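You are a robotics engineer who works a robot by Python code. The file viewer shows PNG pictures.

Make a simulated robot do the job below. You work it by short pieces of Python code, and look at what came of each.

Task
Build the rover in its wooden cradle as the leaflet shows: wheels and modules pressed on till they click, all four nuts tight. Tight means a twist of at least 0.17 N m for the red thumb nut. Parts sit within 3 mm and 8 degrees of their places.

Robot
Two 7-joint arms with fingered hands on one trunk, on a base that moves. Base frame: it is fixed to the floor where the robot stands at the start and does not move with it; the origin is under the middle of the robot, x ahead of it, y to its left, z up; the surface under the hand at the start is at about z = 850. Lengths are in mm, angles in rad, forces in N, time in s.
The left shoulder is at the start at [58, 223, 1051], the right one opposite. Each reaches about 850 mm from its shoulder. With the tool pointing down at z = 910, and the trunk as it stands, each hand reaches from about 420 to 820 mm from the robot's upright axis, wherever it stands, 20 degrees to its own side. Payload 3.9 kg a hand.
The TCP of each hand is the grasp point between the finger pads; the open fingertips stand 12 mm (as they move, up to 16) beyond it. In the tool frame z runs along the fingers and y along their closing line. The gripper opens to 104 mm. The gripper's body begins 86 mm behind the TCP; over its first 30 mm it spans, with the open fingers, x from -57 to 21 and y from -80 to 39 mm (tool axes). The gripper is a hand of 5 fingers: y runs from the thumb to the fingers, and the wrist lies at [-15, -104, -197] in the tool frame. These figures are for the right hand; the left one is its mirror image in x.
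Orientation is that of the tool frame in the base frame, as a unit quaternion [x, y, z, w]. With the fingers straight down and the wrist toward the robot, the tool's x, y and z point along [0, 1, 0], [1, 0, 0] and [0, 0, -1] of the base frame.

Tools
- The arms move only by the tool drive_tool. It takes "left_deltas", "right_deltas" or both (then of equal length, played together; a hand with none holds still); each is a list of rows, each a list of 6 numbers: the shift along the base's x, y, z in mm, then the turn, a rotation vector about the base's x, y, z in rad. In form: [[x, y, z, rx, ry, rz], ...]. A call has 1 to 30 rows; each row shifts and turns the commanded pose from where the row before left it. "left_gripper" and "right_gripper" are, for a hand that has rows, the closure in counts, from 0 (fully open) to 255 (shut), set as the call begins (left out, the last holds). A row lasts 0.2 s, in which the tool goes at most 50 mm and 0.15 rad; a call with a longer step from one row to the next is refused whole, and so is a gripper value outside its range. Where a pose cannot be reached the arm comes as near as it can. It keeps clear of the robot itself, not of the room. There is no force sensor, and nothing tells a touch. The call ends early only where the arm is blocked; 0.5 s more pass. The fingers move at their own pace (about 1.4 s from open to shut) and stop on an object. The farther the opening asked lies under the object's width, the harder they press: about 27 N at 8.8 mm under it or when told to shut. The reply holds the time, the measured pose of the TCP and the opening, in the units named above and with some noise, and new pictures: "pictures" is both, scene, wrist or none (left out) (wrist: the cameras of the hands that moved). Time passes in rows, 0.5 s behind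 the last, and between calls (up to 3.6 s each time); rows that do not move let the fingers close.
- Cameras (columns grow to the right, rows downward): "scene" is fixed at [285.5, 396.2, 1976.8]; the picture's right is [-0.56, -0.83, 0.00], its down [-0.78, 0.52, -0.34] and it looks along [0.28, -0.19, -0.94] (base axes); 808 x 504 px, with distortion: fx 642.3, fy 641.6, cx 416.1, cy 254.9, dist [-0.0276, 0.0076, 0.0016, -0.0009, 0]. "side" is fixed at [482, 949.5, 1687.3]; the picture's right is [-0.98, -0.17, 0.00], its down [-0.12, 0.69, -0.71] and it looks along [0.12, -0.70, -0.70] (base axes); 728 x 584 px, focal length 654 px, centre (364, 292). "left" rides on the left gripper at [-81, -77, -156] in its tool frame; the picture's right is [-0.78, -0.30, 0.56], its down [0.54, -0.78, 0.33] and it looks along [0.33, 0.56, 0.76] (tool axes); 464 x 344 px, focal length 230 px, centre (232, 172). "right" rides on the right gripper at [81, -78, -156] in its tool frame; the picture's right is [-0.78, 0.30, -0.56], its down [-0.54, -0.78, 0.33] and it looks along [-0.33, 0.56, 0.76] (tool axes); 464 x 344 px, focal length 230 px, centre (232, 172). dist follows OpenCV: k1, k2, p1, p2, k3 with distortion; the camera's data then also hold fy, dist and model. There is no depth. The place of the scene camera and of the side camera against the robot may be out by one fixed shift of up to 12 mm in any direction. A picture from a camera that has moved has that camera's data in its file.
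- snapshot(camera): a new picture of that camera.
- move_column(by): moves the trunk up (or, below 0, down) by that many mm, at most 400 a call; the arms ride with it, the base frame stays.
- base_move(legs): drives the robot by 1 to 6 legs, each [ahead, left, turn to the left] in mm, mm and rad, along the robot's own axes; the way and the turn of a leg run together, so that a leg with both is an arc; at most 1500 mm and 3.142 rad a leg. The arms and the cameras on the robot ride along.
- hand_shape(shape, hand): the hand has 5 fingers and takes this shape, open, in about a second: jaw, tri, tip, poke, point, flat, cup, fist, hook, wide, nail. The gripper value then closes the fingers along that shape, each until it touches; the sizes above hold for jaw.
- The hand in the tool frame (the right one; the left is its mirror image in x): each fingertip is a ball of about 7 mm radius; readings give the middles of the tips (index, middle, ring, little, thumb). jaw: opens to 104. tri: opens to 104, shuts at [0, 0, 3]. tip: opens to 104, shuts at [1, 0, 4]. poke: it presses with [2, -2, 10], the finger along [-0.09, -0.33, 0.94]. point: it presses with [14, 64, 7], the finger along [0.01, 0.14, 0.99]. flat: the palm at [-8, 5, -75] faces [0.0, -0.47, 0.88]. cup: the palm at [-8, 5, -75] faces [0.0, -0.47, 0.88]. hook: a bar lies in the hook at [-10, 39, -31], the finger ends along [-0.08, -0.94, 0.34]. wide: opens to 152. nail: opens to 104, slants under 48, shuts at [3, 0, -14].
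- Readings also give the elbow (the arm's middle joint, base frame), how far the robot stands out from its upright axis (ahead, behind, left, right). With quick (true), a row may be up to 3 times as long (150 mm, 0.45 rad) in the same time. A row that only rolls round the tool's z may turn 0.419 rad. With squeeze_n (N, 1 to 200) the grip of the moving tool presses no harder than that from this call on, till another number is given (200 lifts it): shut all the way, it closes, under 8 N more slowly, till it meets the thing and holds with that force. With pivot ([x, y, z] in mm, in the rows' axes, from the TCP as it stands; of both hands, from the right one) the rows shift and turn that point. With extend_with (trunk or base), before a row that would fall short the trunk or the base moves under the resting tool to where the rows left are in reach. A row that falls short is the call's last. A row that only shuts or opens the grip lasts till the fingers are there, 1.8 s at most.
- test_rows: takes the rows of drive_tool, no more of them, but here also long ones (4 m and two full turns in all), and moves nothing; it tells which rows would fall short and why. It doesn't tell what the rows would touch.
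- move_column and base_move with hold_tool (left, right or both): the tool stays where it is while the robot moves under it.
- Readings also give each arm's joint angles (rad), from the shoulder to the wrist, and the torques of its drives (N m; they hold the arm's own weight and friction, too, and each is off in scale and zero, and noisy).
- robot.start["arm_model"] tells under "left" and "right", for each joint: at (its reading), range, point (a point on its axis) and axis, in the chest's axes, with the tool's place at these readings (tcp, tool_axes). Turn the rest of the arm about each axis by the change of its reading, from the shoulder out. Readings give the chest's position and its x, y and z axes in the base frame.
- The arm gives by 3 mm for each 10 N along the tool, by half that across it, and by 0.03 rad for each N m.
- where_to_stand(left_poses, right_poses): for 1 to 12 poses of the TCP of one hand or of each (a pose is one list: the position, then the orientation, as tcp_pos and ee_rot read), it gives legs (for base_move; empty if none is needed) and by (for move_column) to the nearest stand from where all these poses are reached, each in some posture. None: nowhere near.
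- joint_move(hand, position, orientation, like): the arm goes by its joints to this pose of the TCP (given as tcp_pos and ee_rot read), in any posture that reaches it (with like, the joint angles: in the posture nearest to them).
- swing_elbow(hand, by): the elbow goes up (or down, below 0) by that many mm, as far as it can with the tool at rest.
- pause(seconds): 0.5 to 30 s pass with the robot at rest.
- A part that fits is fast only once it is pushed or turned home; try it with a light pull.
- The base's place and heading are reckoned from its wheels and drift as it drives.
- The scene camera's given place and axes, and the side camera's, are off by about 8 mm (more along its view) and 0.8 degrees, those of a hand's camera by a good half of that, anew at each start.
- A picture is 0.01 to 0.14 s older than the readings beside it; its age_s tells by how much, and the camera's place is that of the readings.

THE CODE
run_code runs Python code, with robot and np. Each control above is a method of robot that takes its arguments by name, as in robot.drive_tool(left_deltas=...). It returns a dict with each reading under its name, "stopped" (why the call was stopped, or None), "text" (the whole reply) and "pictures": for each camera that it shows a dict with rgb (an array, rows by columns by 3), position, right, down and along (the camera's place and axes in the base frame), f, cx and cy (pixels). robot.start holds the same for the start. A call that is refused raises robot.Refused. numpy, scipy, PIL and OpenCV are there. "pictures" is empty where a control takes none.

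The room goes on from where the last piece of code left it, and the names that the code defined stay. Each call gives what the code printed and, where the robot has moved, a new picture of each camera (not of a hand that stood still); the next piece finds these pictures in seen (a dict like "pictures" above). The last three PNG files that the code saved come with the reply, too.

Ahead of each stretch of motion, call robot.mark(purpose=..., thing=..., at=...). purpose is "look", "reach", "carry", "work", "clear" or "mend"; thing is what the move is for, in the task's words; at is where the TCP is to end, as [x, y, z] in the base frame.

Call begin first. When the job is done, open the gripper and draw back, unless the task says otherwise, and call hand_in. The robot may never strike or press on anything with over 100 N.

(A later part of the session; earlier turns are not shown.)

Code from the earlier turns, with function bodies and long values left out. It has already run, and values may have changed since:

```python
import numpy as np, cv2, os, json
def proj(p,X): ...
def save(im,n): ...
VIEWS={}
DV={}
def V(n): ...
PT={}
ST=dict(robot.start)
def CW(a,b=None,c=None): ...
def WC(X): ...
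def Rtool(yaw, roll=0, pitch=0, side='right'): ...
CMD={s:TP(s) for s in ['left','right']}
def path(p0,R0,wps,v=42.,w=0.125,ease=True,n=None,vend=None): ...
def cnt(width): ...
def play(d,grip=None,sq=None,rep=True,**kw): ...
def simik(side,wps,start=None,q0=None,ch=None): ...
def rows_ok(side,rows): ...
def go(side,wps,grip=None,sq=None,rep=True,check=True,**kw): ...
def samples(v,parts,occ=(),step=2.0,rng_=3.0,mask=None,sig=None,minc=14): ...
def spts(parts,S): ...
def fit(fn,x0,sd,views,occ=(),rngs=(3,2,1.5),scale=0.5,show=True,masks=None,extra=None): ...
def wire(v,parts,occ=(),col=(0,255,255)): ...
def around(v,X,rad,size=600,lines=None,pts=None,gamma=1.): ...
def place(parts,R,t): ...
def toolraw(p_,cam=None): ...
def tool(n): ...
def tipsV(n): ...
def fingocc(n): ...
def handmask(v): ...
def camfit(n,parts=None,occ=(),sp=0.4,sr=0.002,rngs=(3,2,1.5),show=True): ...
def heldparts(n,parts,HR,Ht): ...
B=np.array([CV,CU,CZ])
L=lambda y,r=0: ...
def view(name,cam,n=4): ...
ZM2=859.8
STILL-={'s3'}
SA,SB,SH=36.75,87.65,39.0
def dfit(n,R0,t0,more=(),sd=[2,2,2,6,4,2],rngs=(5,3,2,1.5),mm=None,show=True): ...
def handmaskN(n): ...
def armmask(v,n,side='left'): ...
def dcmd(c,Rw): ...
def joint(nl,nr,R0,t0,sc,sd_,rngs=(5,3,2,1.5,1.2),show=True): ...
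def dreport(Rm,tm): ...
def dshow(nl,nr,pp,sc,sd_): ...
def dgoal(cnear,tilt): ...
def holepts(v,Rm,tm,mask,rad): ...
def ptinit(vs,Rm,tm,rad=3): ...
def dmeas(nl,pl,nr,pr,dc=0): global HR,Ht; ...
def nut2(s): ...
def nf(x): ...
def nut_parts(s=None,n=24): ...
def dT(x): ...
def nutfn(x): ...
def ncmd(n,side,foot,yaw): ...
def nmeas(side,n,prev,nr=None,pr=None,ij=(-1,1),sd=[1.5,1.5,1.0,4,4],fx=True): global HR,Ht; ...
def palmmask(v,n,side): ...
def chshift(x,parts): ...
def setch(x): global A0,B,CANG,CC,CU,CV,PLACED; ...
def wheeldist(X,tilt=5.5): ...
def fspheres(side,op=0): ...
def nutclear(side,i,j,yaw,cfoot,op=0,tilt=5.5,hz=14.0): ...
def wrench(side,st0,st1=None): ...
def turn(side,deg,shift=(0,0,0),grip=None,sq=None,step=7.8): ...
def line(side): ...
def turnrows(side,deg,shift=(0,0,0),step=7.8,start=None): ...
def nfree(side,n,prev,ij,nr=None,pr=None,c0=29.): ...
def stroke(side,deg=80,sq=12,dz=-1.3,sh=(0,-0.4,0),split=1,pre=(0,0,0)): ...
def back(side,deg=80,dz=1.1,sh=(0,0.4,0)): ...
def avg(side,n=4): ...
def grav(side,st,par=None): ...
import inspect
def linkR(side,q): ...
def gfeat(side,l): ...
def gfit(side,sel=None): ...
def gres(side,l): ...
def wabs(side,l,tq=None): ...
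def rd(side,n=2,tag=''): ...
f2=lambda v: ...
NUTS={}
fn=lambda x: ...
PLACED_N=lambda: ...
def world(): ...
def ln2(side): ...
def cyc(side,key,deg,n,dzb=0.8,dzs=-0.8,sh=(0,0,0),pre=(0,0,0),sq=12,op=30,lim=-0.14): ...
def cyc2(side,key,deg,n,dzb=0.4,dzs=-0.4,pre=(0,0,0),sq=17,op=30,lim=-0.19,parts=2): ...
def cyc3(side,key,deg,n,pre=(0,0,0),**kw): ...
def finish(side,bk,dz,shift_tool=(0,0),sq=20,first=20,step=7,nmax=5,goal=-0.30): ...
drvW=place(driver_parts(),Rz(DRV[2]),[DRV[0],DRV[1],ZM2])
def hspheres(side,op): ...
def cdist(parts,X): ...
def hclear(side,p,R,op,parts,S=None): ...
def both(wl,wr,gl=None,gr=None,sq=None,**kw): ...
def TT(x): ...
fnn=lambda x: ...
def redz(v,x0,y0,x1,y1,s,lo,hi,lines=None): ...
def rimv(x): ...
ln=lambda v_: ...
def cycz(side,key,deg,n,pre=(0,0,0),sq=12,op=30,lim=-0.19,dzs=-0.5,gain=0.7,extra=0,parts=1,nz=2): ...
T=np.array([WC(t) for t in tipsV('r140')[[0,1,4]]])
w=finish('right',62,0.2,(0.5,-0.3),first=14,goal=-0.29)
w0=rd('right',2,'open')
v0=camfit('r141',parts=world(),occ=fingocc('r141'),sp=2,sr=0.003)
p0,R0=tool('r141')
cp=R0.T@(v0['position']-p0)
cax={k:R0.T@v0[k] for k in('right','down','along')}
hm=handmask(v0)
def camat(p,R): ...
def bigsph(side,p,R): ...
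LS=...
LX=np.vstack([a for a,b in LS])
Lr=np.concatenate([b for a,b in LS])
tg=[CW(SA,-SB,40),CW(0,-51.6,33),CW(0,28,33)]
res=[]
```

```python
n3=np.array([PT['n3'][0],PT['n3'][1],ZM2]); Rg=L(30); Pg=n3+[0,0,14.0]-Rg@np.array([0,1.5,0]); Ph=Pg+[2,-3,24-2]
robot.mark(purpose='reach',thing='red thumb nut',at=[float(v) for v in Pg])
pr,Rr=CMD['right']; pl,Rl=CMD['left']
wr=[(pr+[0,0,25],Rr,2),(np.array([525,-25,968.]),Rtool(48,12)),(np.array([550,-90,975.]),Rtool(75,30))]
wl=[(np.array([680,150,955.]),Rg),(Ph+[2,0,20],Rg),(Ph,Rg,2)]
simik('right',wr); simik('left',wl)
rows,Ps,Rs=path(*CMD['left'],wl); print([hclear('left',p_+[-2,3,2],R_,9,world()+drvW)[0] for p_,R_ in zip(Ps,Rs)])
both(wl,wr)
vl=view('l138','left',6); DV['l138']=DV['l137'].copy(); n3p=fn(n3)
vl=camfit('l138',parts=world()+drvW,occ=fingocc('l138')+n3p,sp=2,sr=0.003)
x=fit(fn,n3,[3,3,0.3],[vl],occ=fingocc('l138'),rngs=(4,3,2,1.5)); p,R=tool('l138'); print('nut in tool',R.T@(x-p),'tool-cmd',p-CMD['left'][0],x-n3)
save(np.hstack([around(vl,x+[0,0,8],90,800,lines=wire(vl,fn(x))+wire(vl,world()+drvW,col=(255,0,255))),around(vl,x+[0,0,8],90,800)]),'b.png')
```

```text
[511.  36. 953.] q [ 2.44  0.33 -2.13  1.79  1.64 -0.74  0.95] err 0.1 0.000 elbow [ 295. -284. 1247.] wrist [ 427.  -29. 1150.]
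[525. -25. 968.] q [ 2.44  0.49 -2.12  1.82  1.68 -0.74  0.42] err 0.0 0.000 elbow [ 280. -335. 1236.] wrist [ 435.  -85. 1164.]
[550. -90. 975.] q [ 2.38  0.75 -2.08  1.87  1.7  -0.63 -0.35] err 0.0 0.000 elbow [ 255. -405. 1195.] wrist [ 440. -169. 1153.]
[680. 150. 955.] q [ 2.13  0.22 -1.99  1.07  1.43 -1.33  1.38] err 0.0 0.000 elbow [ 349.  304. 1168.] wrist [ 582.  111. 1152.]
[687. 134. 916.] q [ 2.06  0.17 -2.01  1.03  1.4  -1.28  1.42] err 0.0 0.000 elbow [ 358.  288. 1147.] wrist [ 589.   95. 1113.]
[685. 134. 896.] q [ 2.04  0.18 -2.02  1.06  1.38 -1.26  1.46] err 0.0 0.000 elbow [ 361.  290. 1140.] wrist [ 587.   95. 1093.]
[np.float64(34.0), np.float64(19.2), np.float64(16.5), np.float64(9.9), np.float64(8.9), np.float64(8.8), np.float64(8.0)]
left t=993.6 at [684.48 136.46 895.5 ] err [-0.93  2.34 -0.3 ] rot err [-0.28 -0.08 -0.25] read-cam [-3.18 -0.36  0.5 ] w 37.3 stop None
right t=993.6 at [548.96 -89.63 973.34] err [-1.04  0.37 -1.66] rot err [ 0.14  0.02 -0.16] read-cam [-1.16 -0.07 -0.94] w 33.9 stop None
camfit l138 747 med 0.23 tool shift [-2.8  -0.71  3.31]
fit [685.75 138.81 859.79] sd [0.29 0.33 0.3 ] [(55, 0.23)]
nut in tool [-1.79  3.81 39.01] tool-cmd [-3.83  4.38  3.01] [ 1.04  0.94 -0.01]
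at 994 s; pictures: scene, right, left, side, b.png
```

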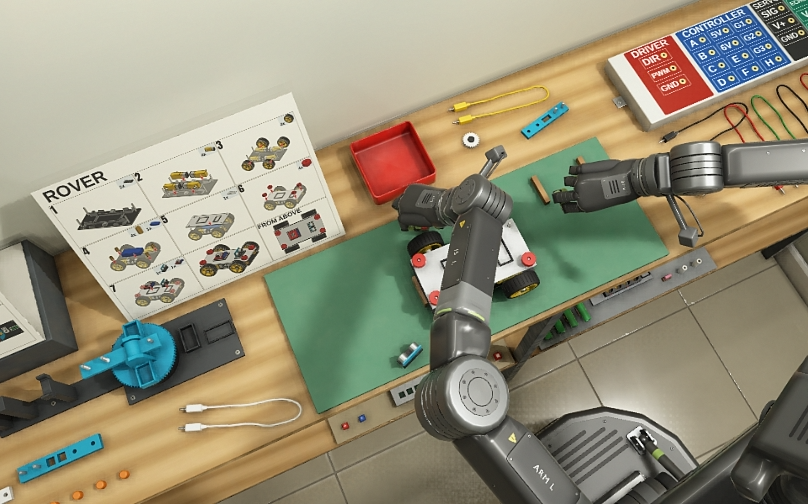

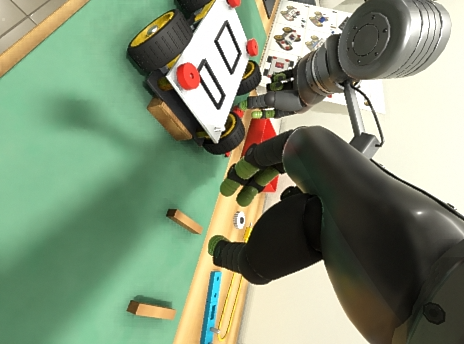

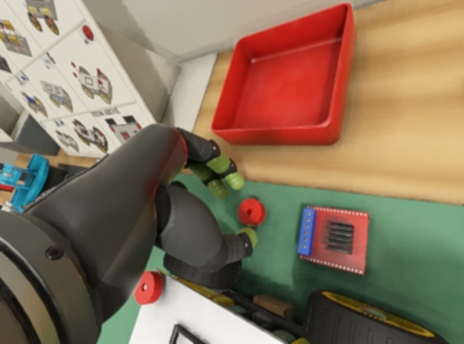

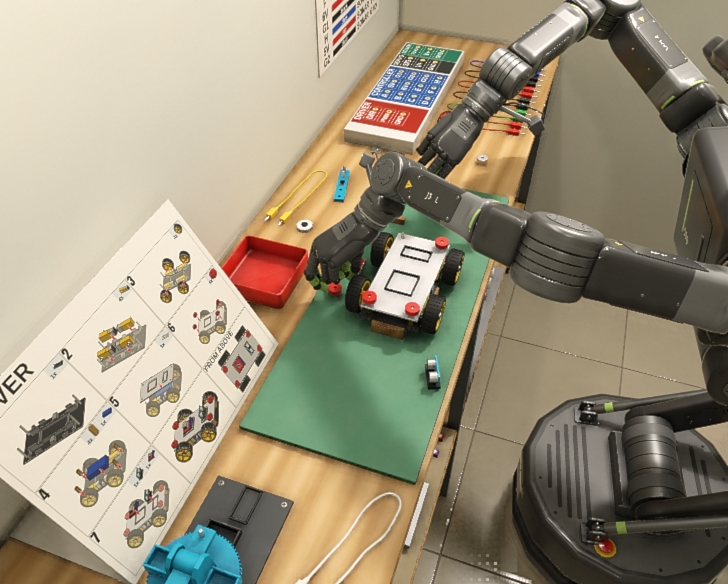

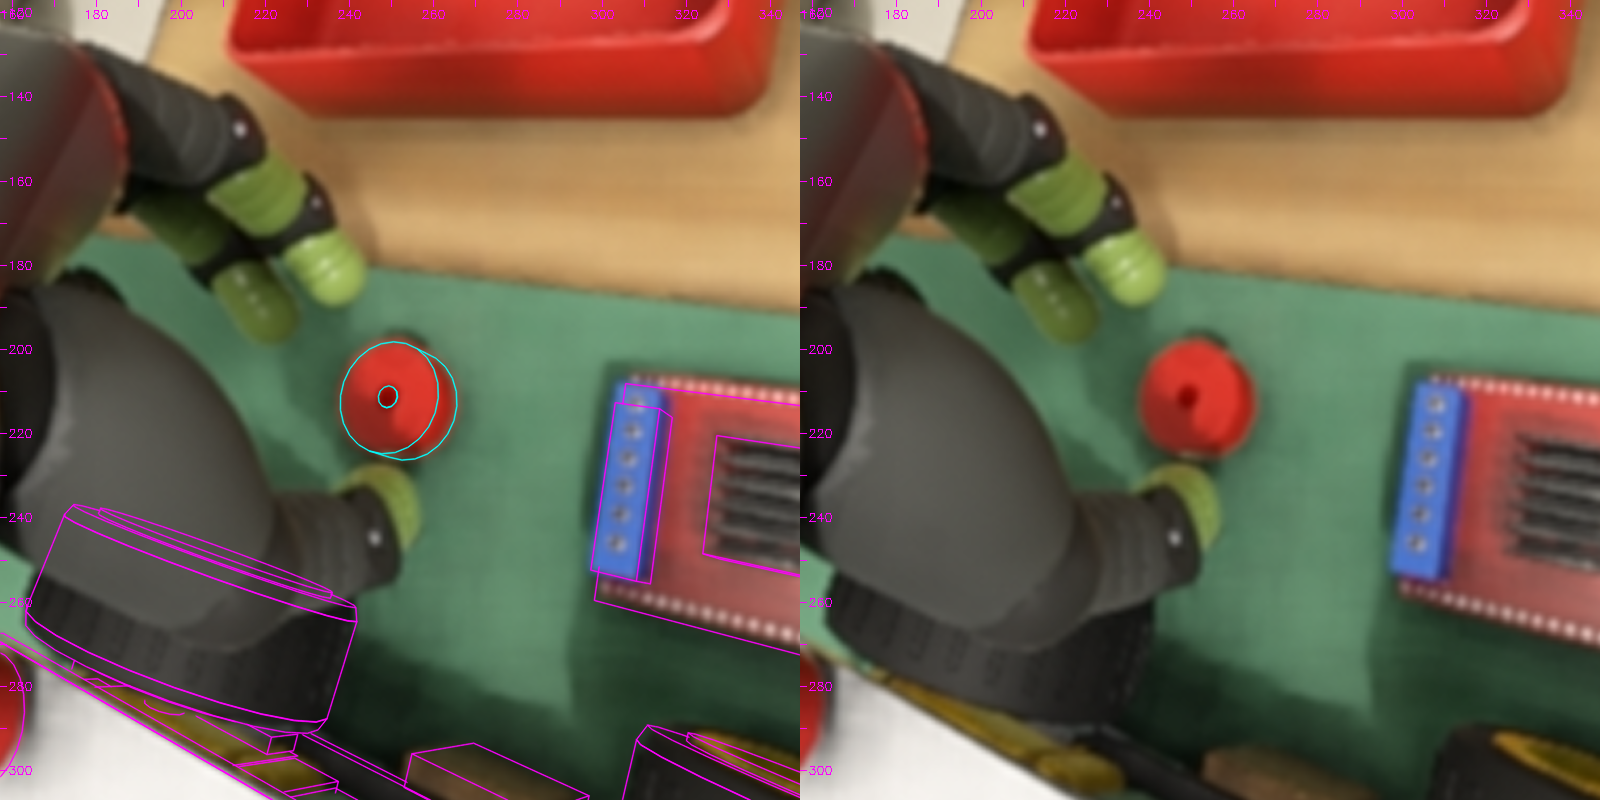

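```python
p,R=CMD['left']; d=R@np.array([-1.5,2.0,0]); d[2]=-24.0
go('left',[(p+d,R,3)]); ln2('left')
vl=view('l139','left',6); DV['l139']=DV['l138'].copy()
vl=camfit('l139',parts=world()+drvW,occ=fingocc('l139')+fn(x),sp=1.5,sr=0.003)
x=fit(fn,x,[1.5,1.5,0.3],[vl],occ=fingocc('l139'),rngs=(3,2,1.5)); p,R=tool('l139'); print('nut in tool',R.T@(x-p),'tool-cmd',p-CMD['left'][0],x-n3)
save(np.hstack([around(vl,x+[0,0,8],40,600,lines=wire(vl,fn(x))),around(vl,x+[0,0,8],40,600)]),'b.png')
```

```text
left t=994.7 at [685.01 135.58 872.27] err [-2.88  1.75  0.47] rot err [-0.24 -0.04 -0.27] read-cam [-0.51  0.92 -0.57] w 37.3 stop None
994.7 30 F [ 0.1 -0.3  0.3] tz -0.01 w 37.3 tips [ -8.6  24.8   9.6  25.5   0.3 -25.8] err [-3.1  1.2  0.5] 
camfit l139 543 med 0.33 tool shift [-1.7  -0.16  2.26]
fit [685.75 138.55 859.78] sd [0.32 0.32 0.3 ] [(46, 0.14)]
nut in tool [-0.85  2.35 14.77] tool-cmd [-4.67  4.34  2.73] [ 1.04  0.68 -0.02]
at 995 s; pictures: scene, left, side, b.png
```

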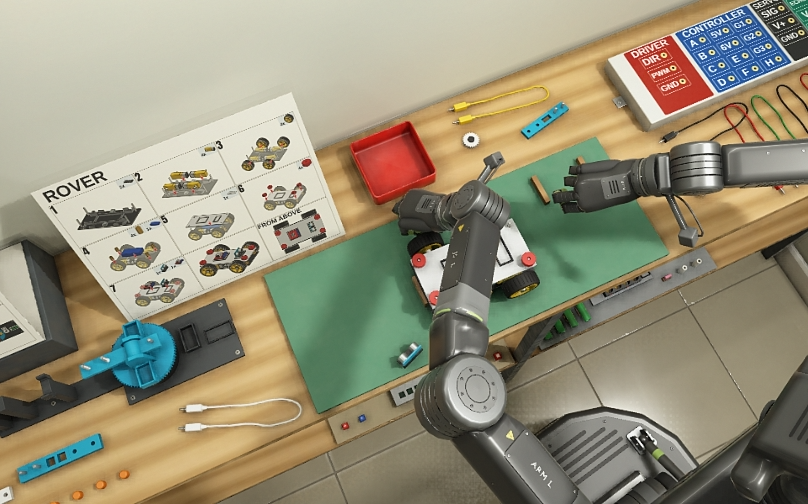

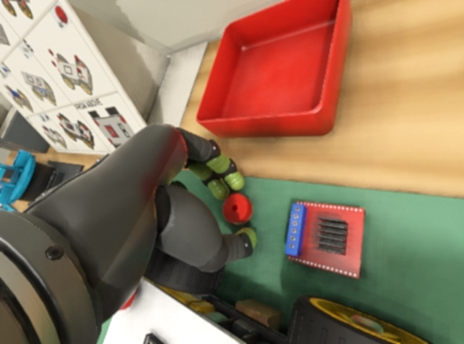

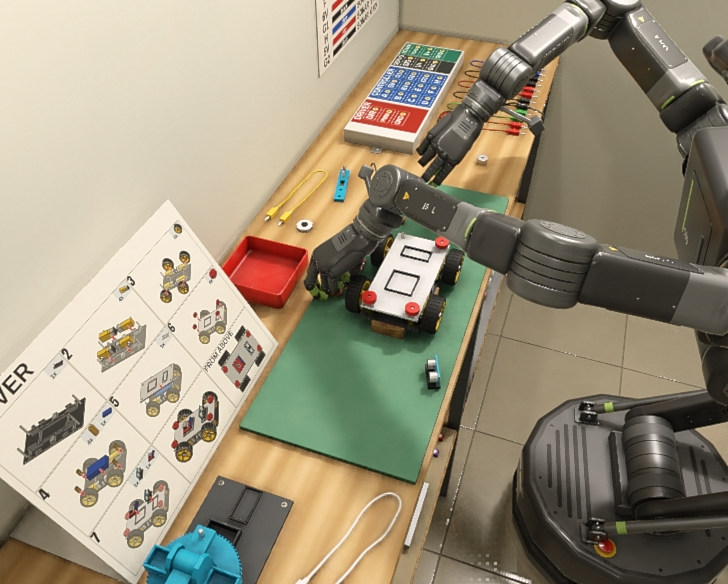

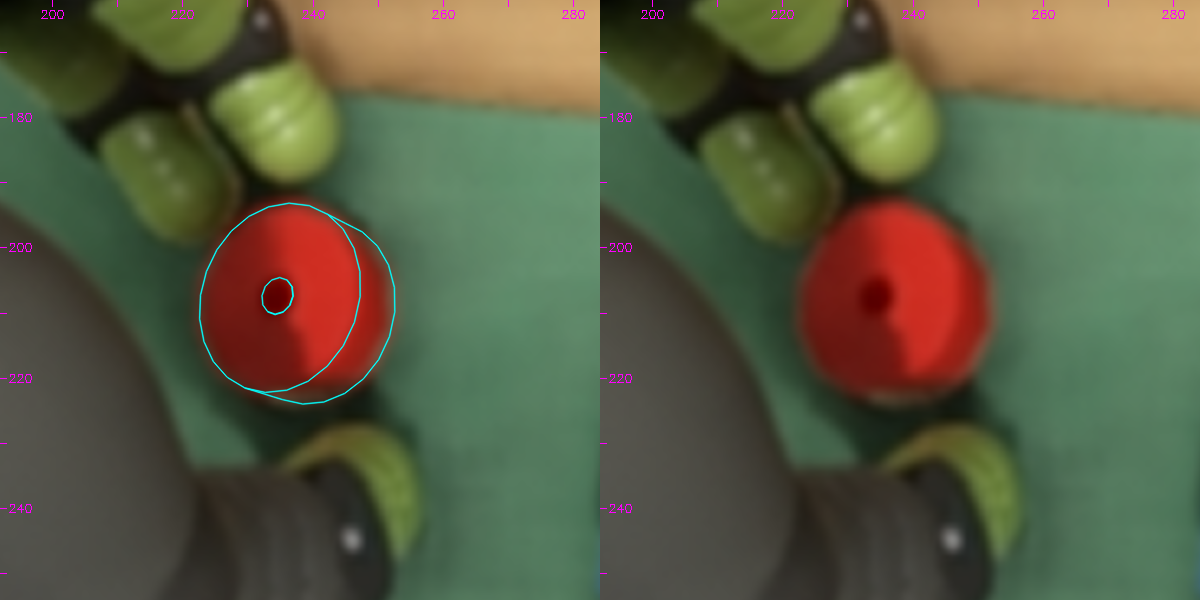

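```python
p,R=CMD['left']; d=R@np.array([-0.6,0.6,0]); d[2]=-1.6
play({'left':np.vstack([np.r_[d,0,0,0][None],np.zeros((5,6))])},{'left':255},12,rep=False); ln2('left')
STILL.discard('n3')
vl=view('l140','left',6); DV['l140']=DV['l139'].copy(); vl=camfit('l140',parts=world()+drvW,occ=fingocc('l140')+fn(x),sp=1.0,sr=0.002)
x4=fit(fn,x,[1.5,1.5,0.3],[vl],occ=fingocc('l140'),rngs=(3,2,1.5)); p,R=tool('l140'); print('nut in tool',R.T@(x4-p),x4)
Ht=R.T@(x4-p); HR=R.T@np.eye(3)
P1,R1=ncmd(None,'left',CW(SA,-SB,47),-46); P1=P1-np.array([-3,4,2.5])
p0,R0=CMD['left']
wps=[(p0+[2,0,25],R0,3),(p0+[0,-8,72],L(24)),(np.array([635,75,966.]),L(-15)),(P1+[4,5,14],L(-44)),(P1,R1,3)]
simik('left',wps); rows,Ps,Rs=path(*CMD['left'],wps); print(len(rows),rows_ok('left',rows))
c1=[hclear('left',p_+[-3,4,2],R_,0,world()+drvW)[0] for p_,R_ in zip(Ps,Rs)]; print(c1)
print([round(cdist(world()+drvW,p_+[-3,4,2]+R_@(Ht-[0,0,7]))[0]-14.5,1) for p_,R_ in zip(Ps,Rs)])
if 13<ST['left_width']<20 and min(c1)>2:
    robot.mark(purpose='carry',thing='red thumb nut',at=[float(v) for v in P1+[0,0,-18]])
    go('left',wps)
    view('r142','right',5); DV['r142']=DV['r141'].copy(); camfit('r142',parts=world(),sp=2,sr=0.004,rngs=(4,3,2,1.5))
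    Rm,tm=nmeas('left','l141','l140','r143','r142',ij=(1,-1),sd=[2,2,1.5,3,3])
```

```text
996.3 30 F [-1.9 -0.8 -3.2] tz -0.05 w 16.5 tips [ -9.8  11.6   8.5  15.   -0.1 -20.6] err [-2.8  2.1  2.8] 
camfit l140 612 med 0.22 tool shift [-0.82 -0.74  1.67]
fit [684.04 138.59 859.76] sd [0.47 0.37 0.3 ] [(30, 0.24)]
nut in tool [ 1.1  -1.07 14.87] [684.04 138.59 859.76]
[691. 134. 895.] q [ 2.02  0.16 -2.01  1.02  1.37 -1.26  1.44] err 0.0 0.000 elbow [ 362.  286. 1134.] wrist [ 593.   94. 1092.]
[689. 126. 942.] q [ 2.09  0.18 -1.96  1.02  1.41 -1.27  1.3 ] err 0.0 0.000 elbow [ 355.  291. 1156.] wrist [ 587.   97. 1139.]
[635.  75. 966.] q [ 2.12  0.35 -1.83  1.32  1.51 -1.05  0.78] err 0.0 0.000 elbow [ 340.  346. 1163.] wrist [ 538.  116. 1163.]
[589.  25. 958.] q [ 2.04  0.38 -1.7   1.39  1.68 -0.97  0.28] err 0.0 0.000 elbow [ 345.  352. 1141.] wrist [ 524.  108. 1155.]
[585.  20. 944.] q [ 2.01  0.38 -1.7   1.41  1.67 -0.94  0.26] err 0.0 0.000 elbow [ 347.  354. 1132.] wrist [ 523.  107. 1140.]
18 every row is in reach
[np.float64(7.0), np.float64(7.3), np.float64(9.4), np.float64(11.0), np.float64(16.2), np.float64(27.1), np.float64(27.6), np.float64(30.8), np.float64(38.8), np.float64(30.9), np.float64(24.7), np.float64(22.7), np.float64(21.6), np.float64(17.4), np.float64(17.7), np.float64(18.4), np.float64(19.0), np.float64(13.8), np.float64(11.2)]
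[np.float64(27.3), np.float64(28.0), np.float64(28.3), np.float64(27.3), np.float64(24.5), np.float64(20.2), np.float64(24.2), np.float64(28.6), np.float64(25.8), np.float64(25.2), np.float64(22.7), np.float64(14.8), np.float64(11.0), np.float64(13.3), np.float64(12.7), np.float64(10.7), np.float64(8.4), np.float64(3.3), np.float64(0.8)]
left t=1000.3 at [583.11  22.15 942.85] err [-2.04  1.94 -0.69] rot err [ 0.11  0.39 -0.23] read-cam [-2.31 -0.95  1.35] w 15.9 stop None
camfit r142 1135 med 0.33 tool shift [ 2.04  1.69 -0.5 ]
camfit l141 955 med 0.24 tool shift [-1.85  1.76  2.63]
camfit r143 1112 med 0.35 tool shift [ 1.82  1.54 -0.31]
fit [ 0.85 -0.01  1.07 -0.21  0.46] sd [0.43 0.36 0.35 2.1  2.06] [(28, 0.2), (30, 0.15), (36, 0.42)]
foot [-0.39  1.95 47.51] tilt [0.89 0.32] tool-cmd [-4.69  5.46  1.94] in hand [ 1.5  -0.41 13.79] w 15.9
at 1000 s; pictures: scene, left, side, b.png
```

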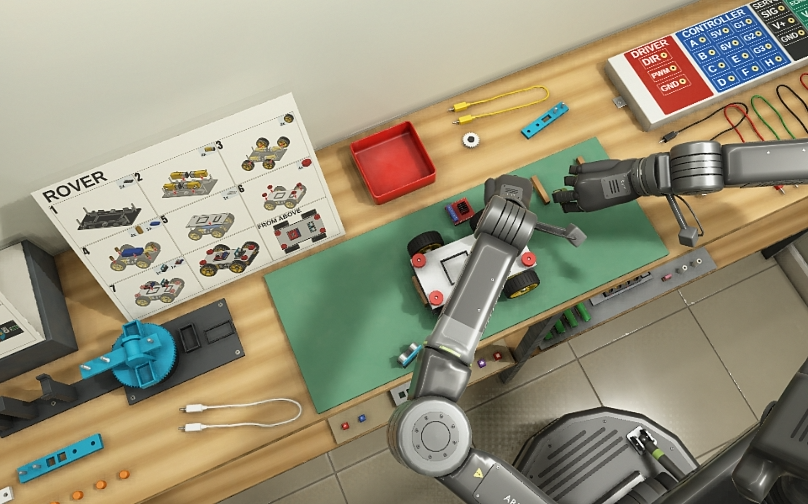

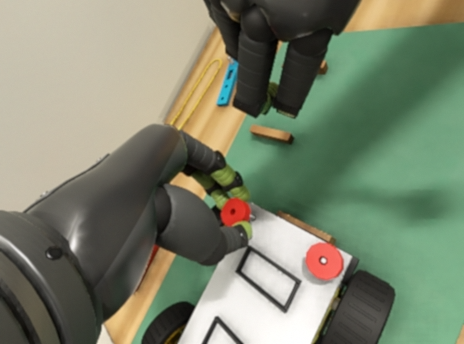

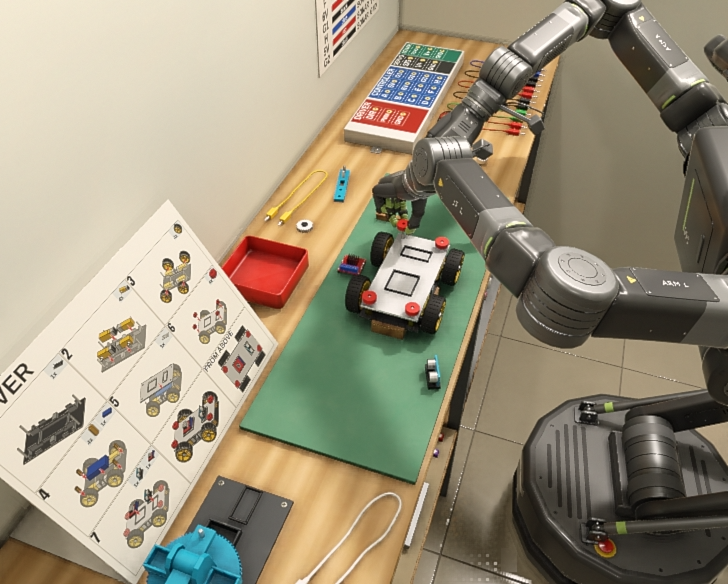

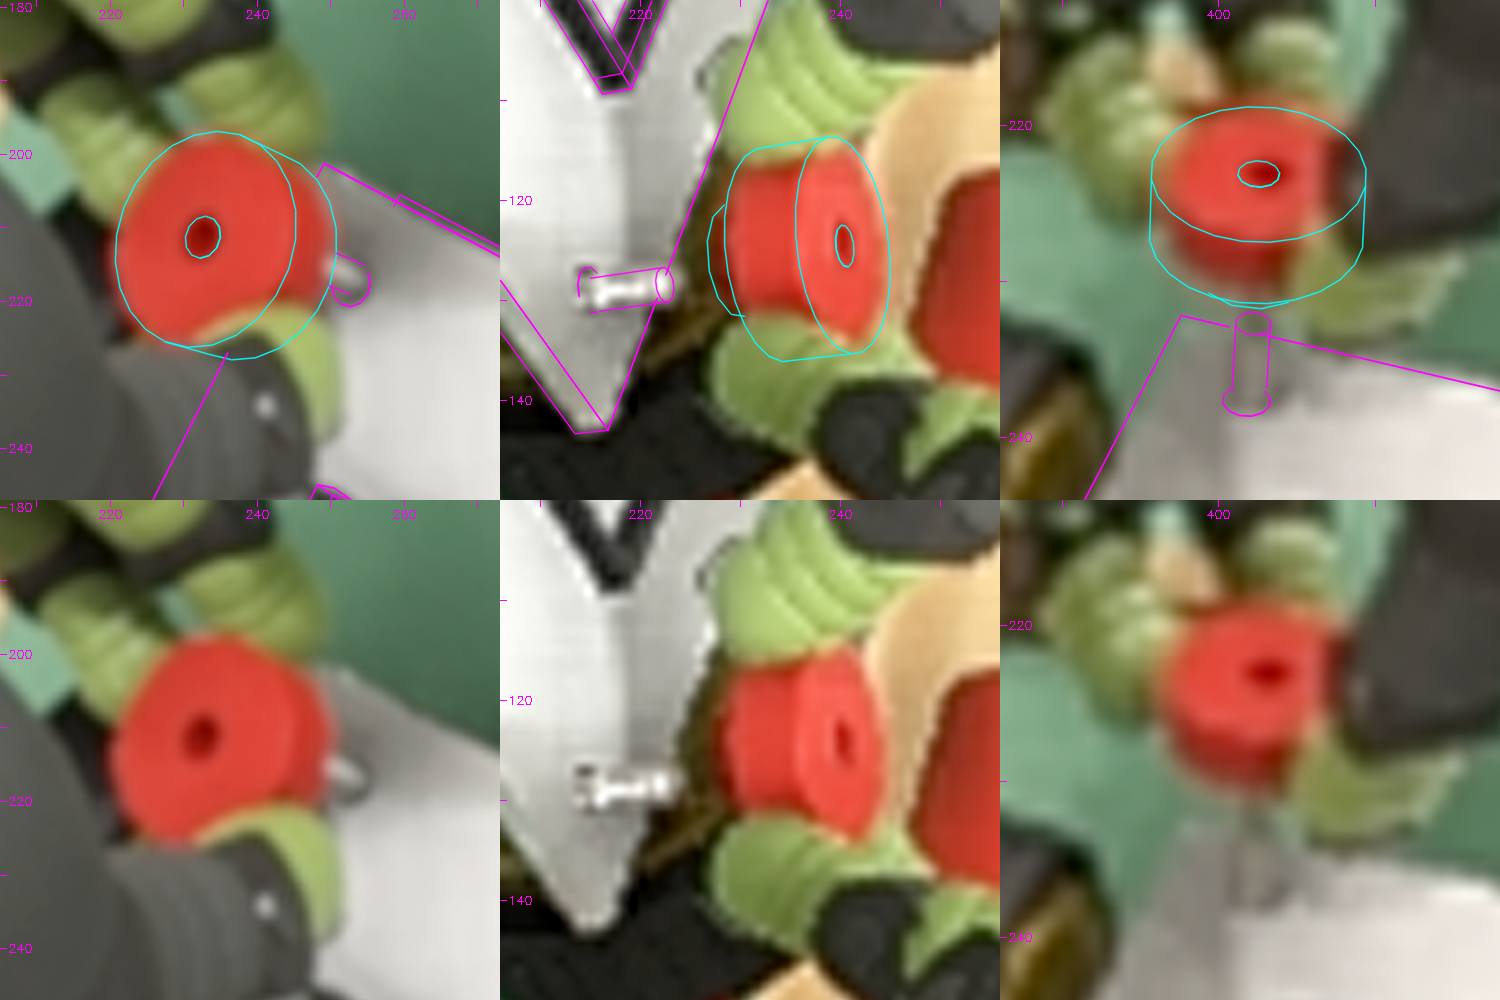

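```python
p,R=CMD['left']; go('left',[(p+np.array([0.3,-1.9,-6.3])@B,R,2)])
Rm,tm=nmeas('left','l142','l141','r144','r143',ij=(1,-1),sd=[1,1,1,3,3],fx=False)
```

```text
left t=1001.4 at [584.98  21.21 937.94] err [-0.14  2.92  0.7 ] rot err [ 0.09  0.29 -0.13] read-cam [-1.48  0.59  0.16] w 15.9 stop None
camfit l142 954 med 0.25 tool shift [-3.43  2.08  2.3 ]
camfit r144 1084 med 0.36 tool shift [ 1.9   1.32 -0.36]
fit [ 0.26  0.33 -0.14  1.42 -0.  ] sd [0.43 0.35 0.41 2.35 1.93] [(28, 0.06), (36, 0.13)]
foot [ 0.29  1.97 42.14] tilt [ 0.78 -1.1 ] tool-cmd [-4.59  6.8   3.  ] in hand [ 2.13 -0.54 13.92] w 15.9
at 1001 s; pictures: scene, left, side, b.png
```

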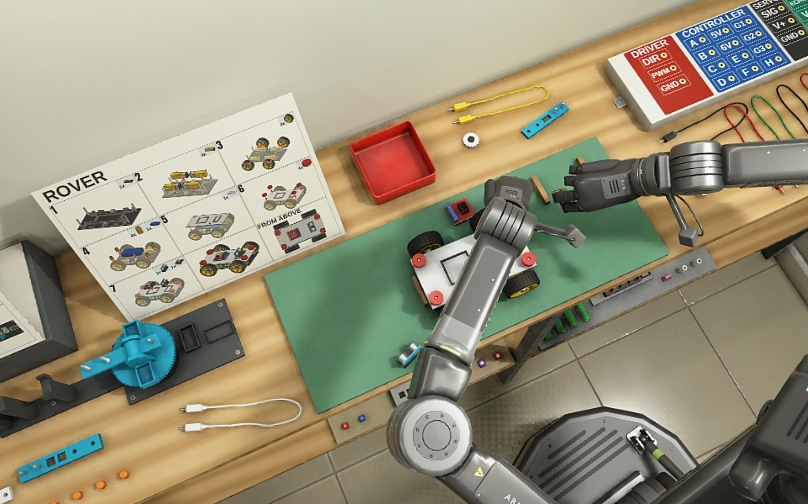

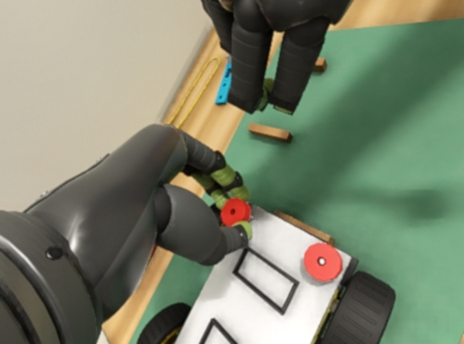

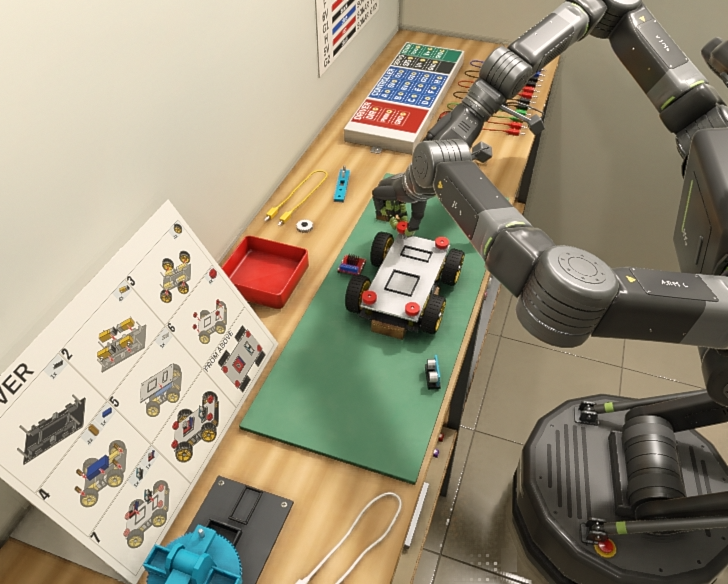

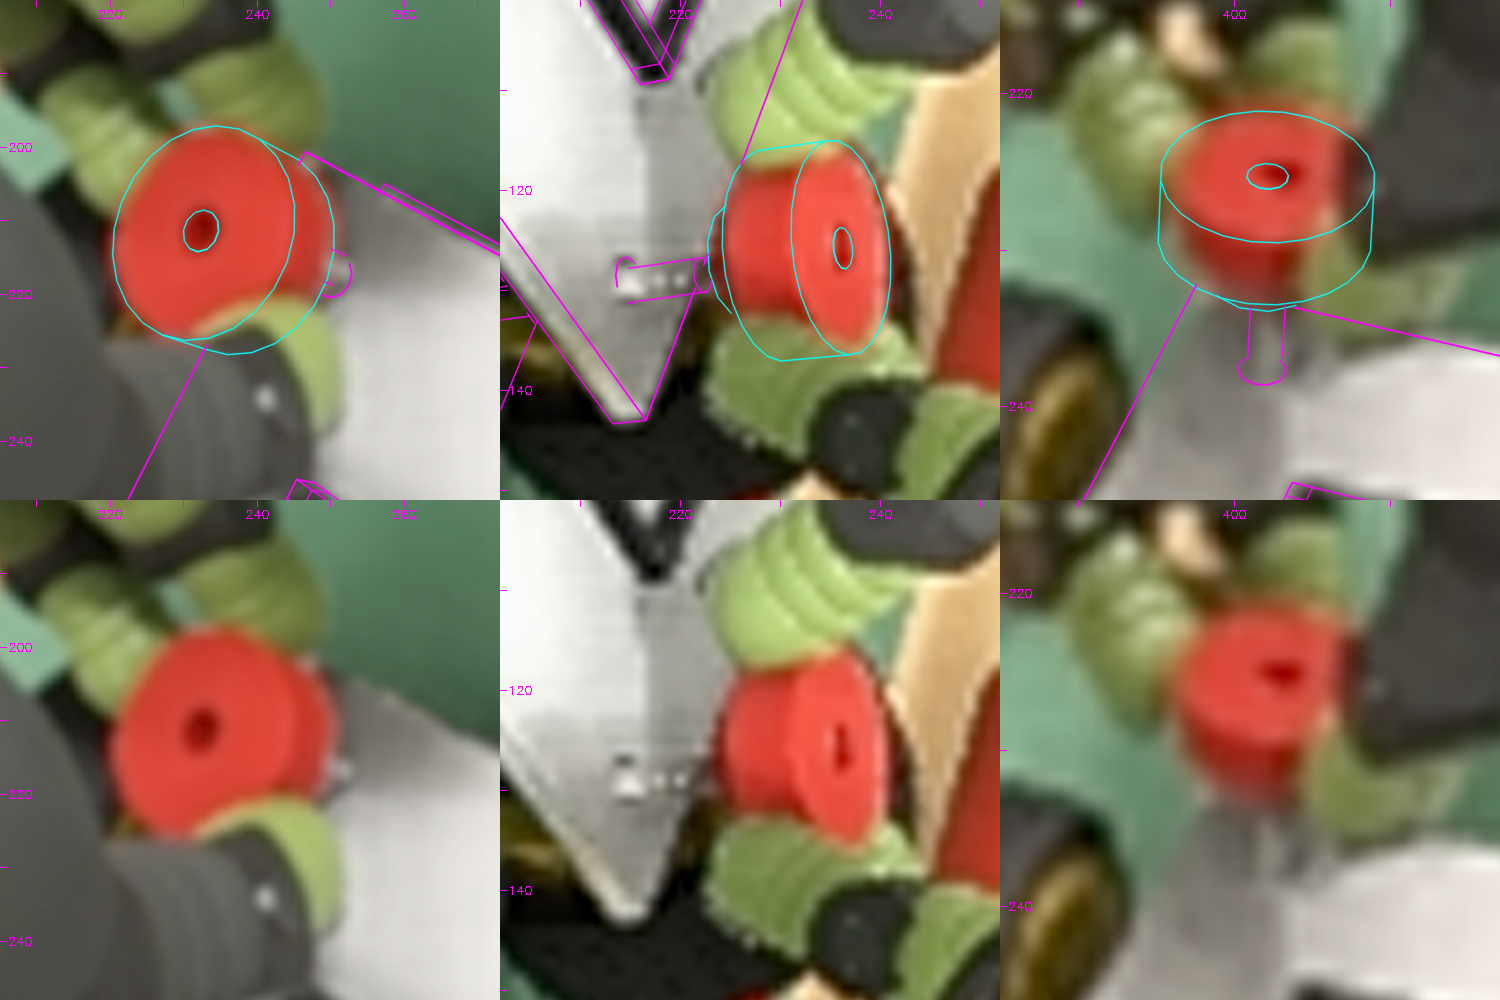

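```python
p,R=CMD['left']; go('left',[(p+np.array([-0.2,-1.9,-1.2])@B,R,2)])
Rm,tm=nmeas('left','l143','l142','r145','r144',ij=(1,-1),sd=[1,1,1,2,2],fx=False)
```

```text
left t=1002.3 at [583.35  19.08 935.88] err [-1.25  2.63 -0.16] rot err [ 0.1   0.38 -0.14] read-cam [-1.75 -0.18  1.82] w 15.2 stop None
camfit l143 665 med 0.45 tool shift [-3.92  1.8   3.15]
camfit r145 1085 med 0.37 tool shift [ 1.73  1.35 -0.34]
fit [-0.68  0.15  0.38 -0.64  0.11] sd [0.44 0.35 0.42 1.63 1.59] [(29, 0.27), (35, 0.49)]
foot [-2.01 -0.63 41.32] tilt [ 0.69 -0.84] tool-cmd [-6.06  5.98  2.99] in hand [ 1.74 -1.12 13.54] w 15.2
at 1002 s; pictures: scene, side, b.png
```

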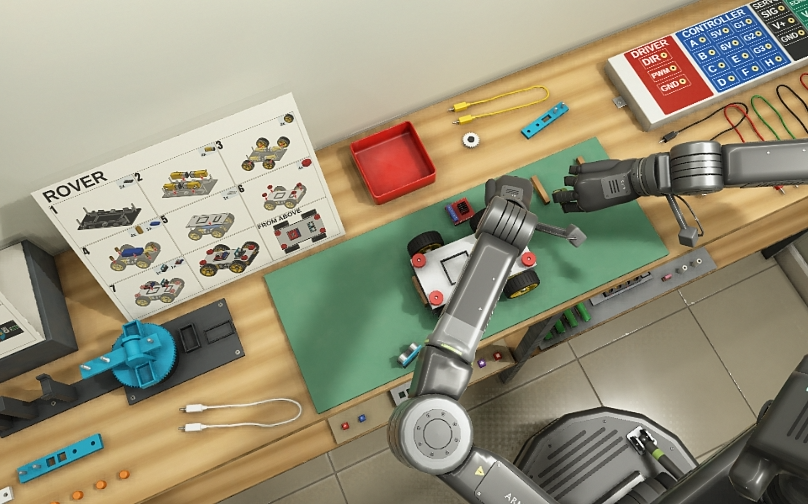

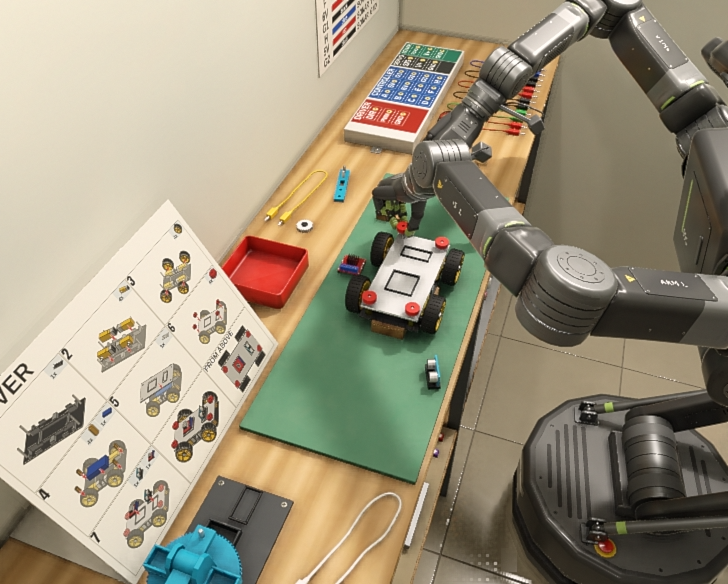

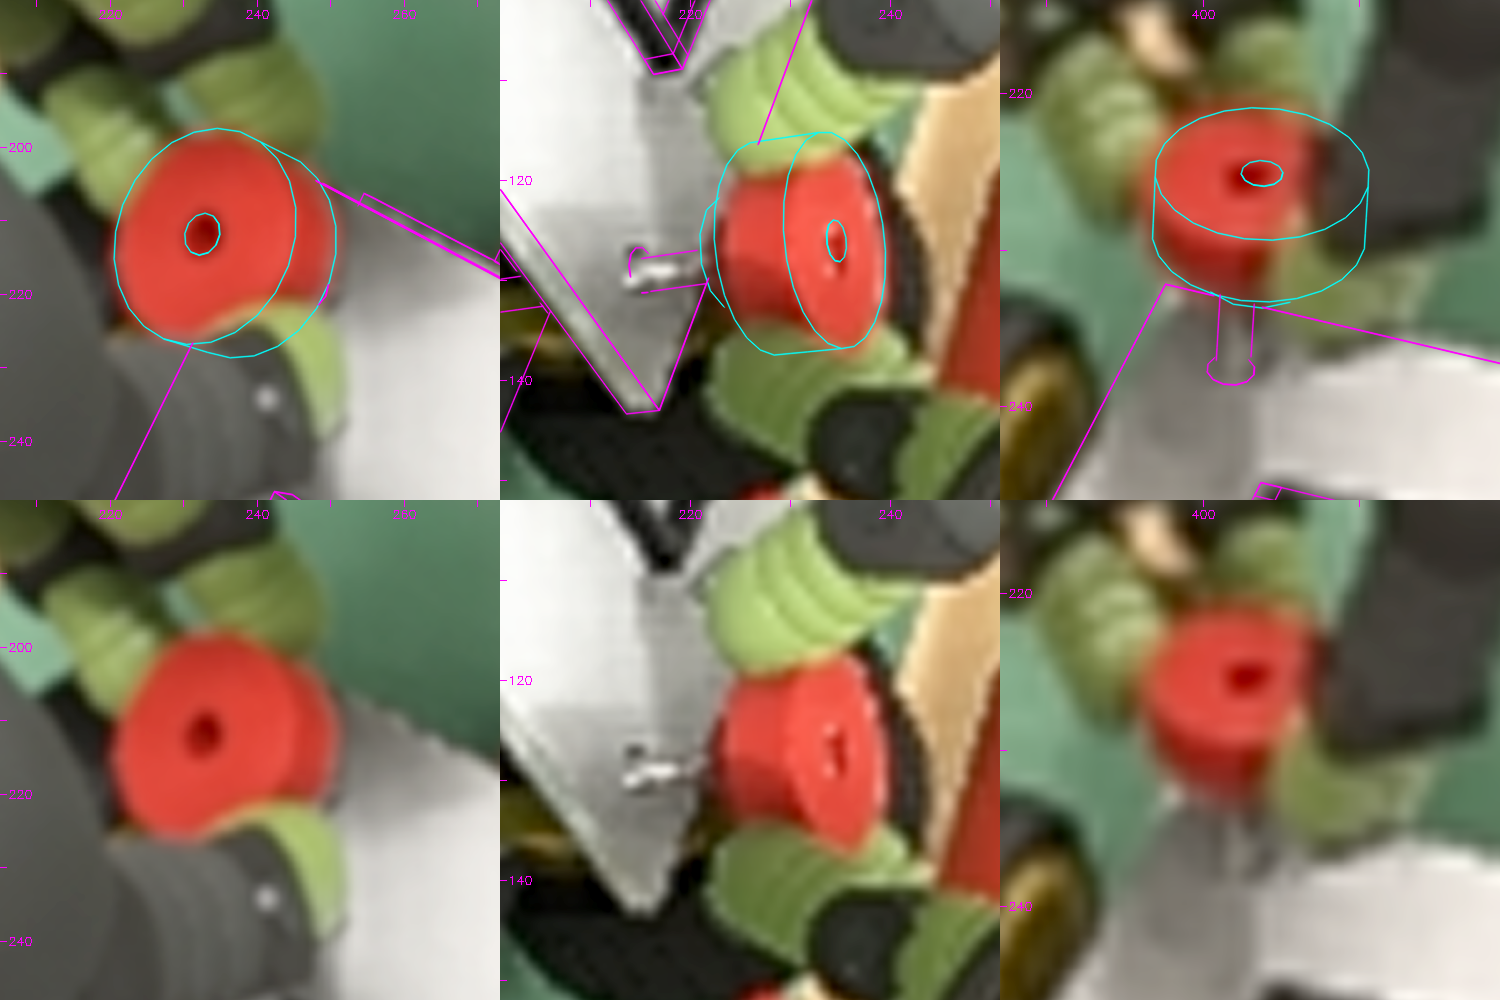

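```python
def camfit2(n,parts,occ,sp=2,sr=0.003,d=1.8):
    d0=DV[n].copy(); bestv=None
    for off in ([0,0,0],[d,0,0],[-d,0,0],[0,d,0],[0,-d,0]):
        DV[n]=d0+np.r_[off,0,0,0]; v=camfit(n,parts=parts,occ=occ,sp=sp,sr=sr,rngs=(3,2,1.5),show=False)
        S=samples(v,parts,occ,rng_=1.5); r=np.abs(((proj(v,spts(parts,S))-S['uv'])*S['n']).sum(1)); sc=(r<0.5).sum()
        if bestv is None or sc>bestv[0]: bestv=(sc,DV[n].copy(),len(r),np.median(r))
    DV[n]=bestv[1]; print('camfit2',n,bestv[0],bestv[2],round(bestv[3],2),'tool shift',tool(n)[0]-toolraw(VIEWS[n])[0]); return V(n)
Ht=np.array([1.9,-0.6,13.85]); hp=heldparts('l143',nut_parts(),HR,Ht)
DV['l143']=DV['l142'].copy(); camfit2('l143',world(),fingocc('l143')+hp)
Rm,tm=nmeas('left','l144','l143','r146','r145',ij=(1,-1),sd=[1,1,1,2,2],fx=False)
```

```text
camfit2 l143 686 933 0.25 tool shift [-1.34  2.01  2.74]
camfit l144 928 med 0.25 tool shift [-1.33  2.02  2.77]
camfit r146 1095 med 0.35 tool shift [ 1.64  1.3  -0.2 ]
fit [-0.31  0.32 -0.31 -0.09 -0.06] sd [0.42 0.34 0.38 1.59 1.53] [(28, 0.19), (35, 0.13)]
foot [ 0.63  0.07 40.32] tilt [ 0.87 -0.41] tool-cmd [-3.55  6.63  2.61] in hand [ 1.97 -1.02 14.16] w 15.2
at 1002 s; pictures: b.png
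```

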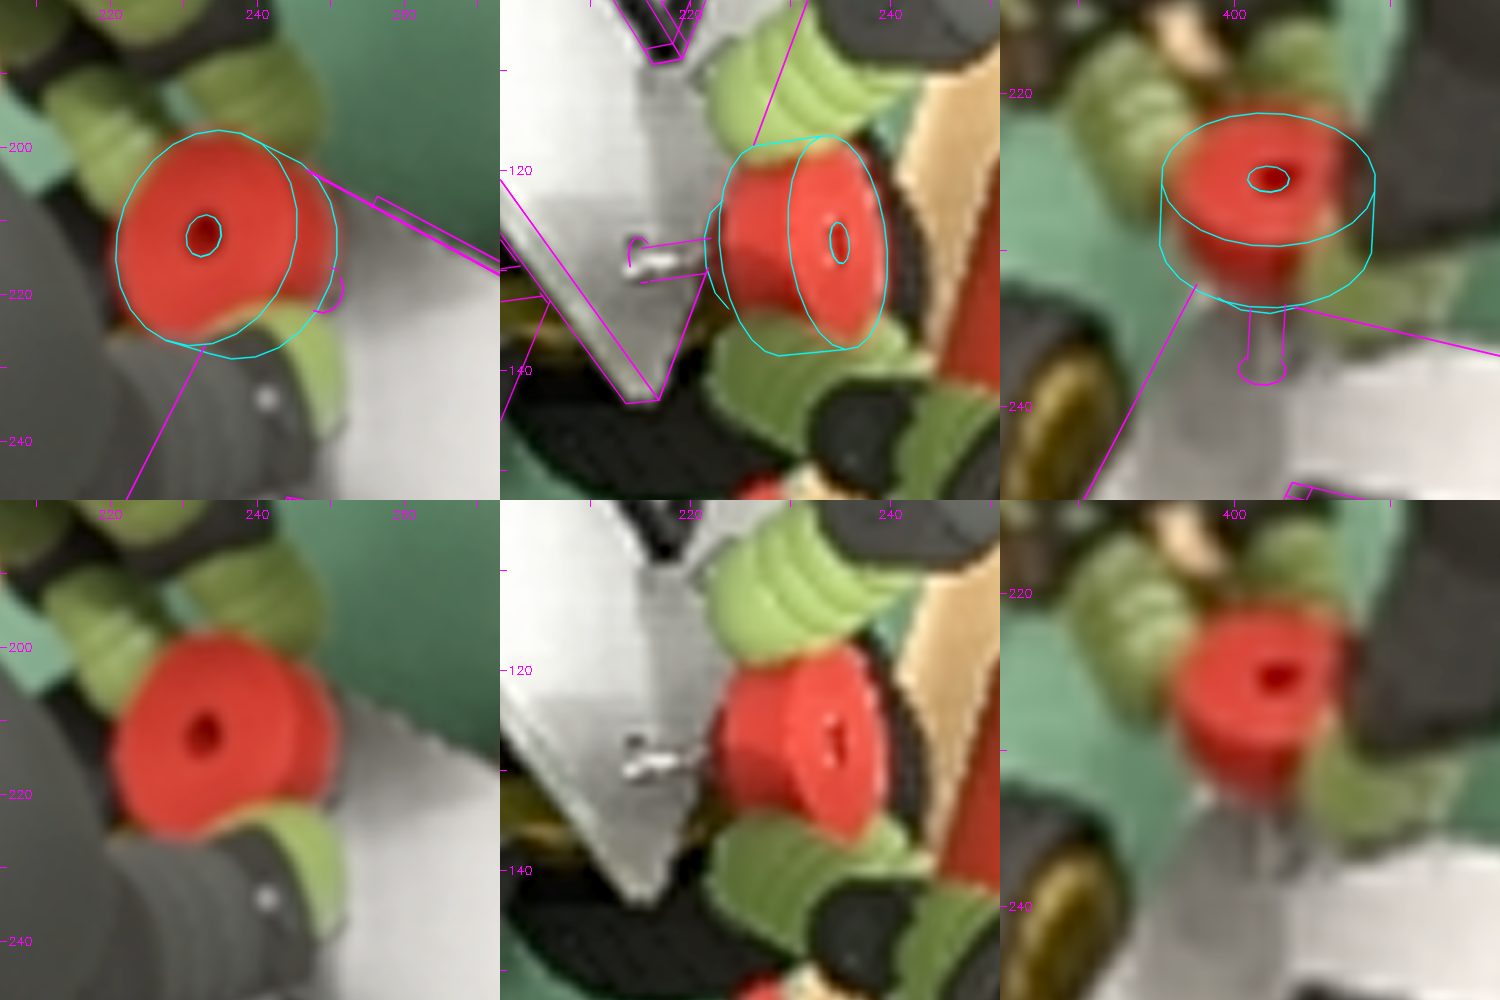

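```python
p,R=CMD['left']; go('left',[(p+np.array([-0.4,0,-4.5])@B,R,3)],rep=False); w=ln2('left')
if w[2]>-3.5:
    p,R=CMD['left']; go('left',[(p+np.array([0,0,-8.0])@B,R,3)],rep=False); w=ln2('left')
Rm,tm=nmeas('left','l145','l144','r147','r146',ij=(1,-1),sd=[1,1,1.5,2,2],fx=False)
```

```text
1003.3 -46 F [ 0.7  0.7 -3.7] tz -0.03 w 15.2 tips [ -9.3   9.8   9.   13.2   1.1 -18.8] err [-2.2  0.4  2.4] 
camfit l145 888 med 0.25 tool shift [-0.86  2.9   2.48]
camfit r147 1055 med 0.37 tool shift [ 1.64  1.34 -0.19]
fit [ 0.07 -0.15  0.48  0.34 -0.1 ] sd [0.41 0.32 0.39 1.56 1.51] [(30, 0.14), (36, 0.12)]
foot [ 0.17 -1.02 38.54] tilt [ 0.65 -0.69] tool-cmd [-3.74  5.64  4.86] in hand [ 1.95 -0.9  13.68] w 15.2
at 1003 s; pictures: scene, side, b.png
```

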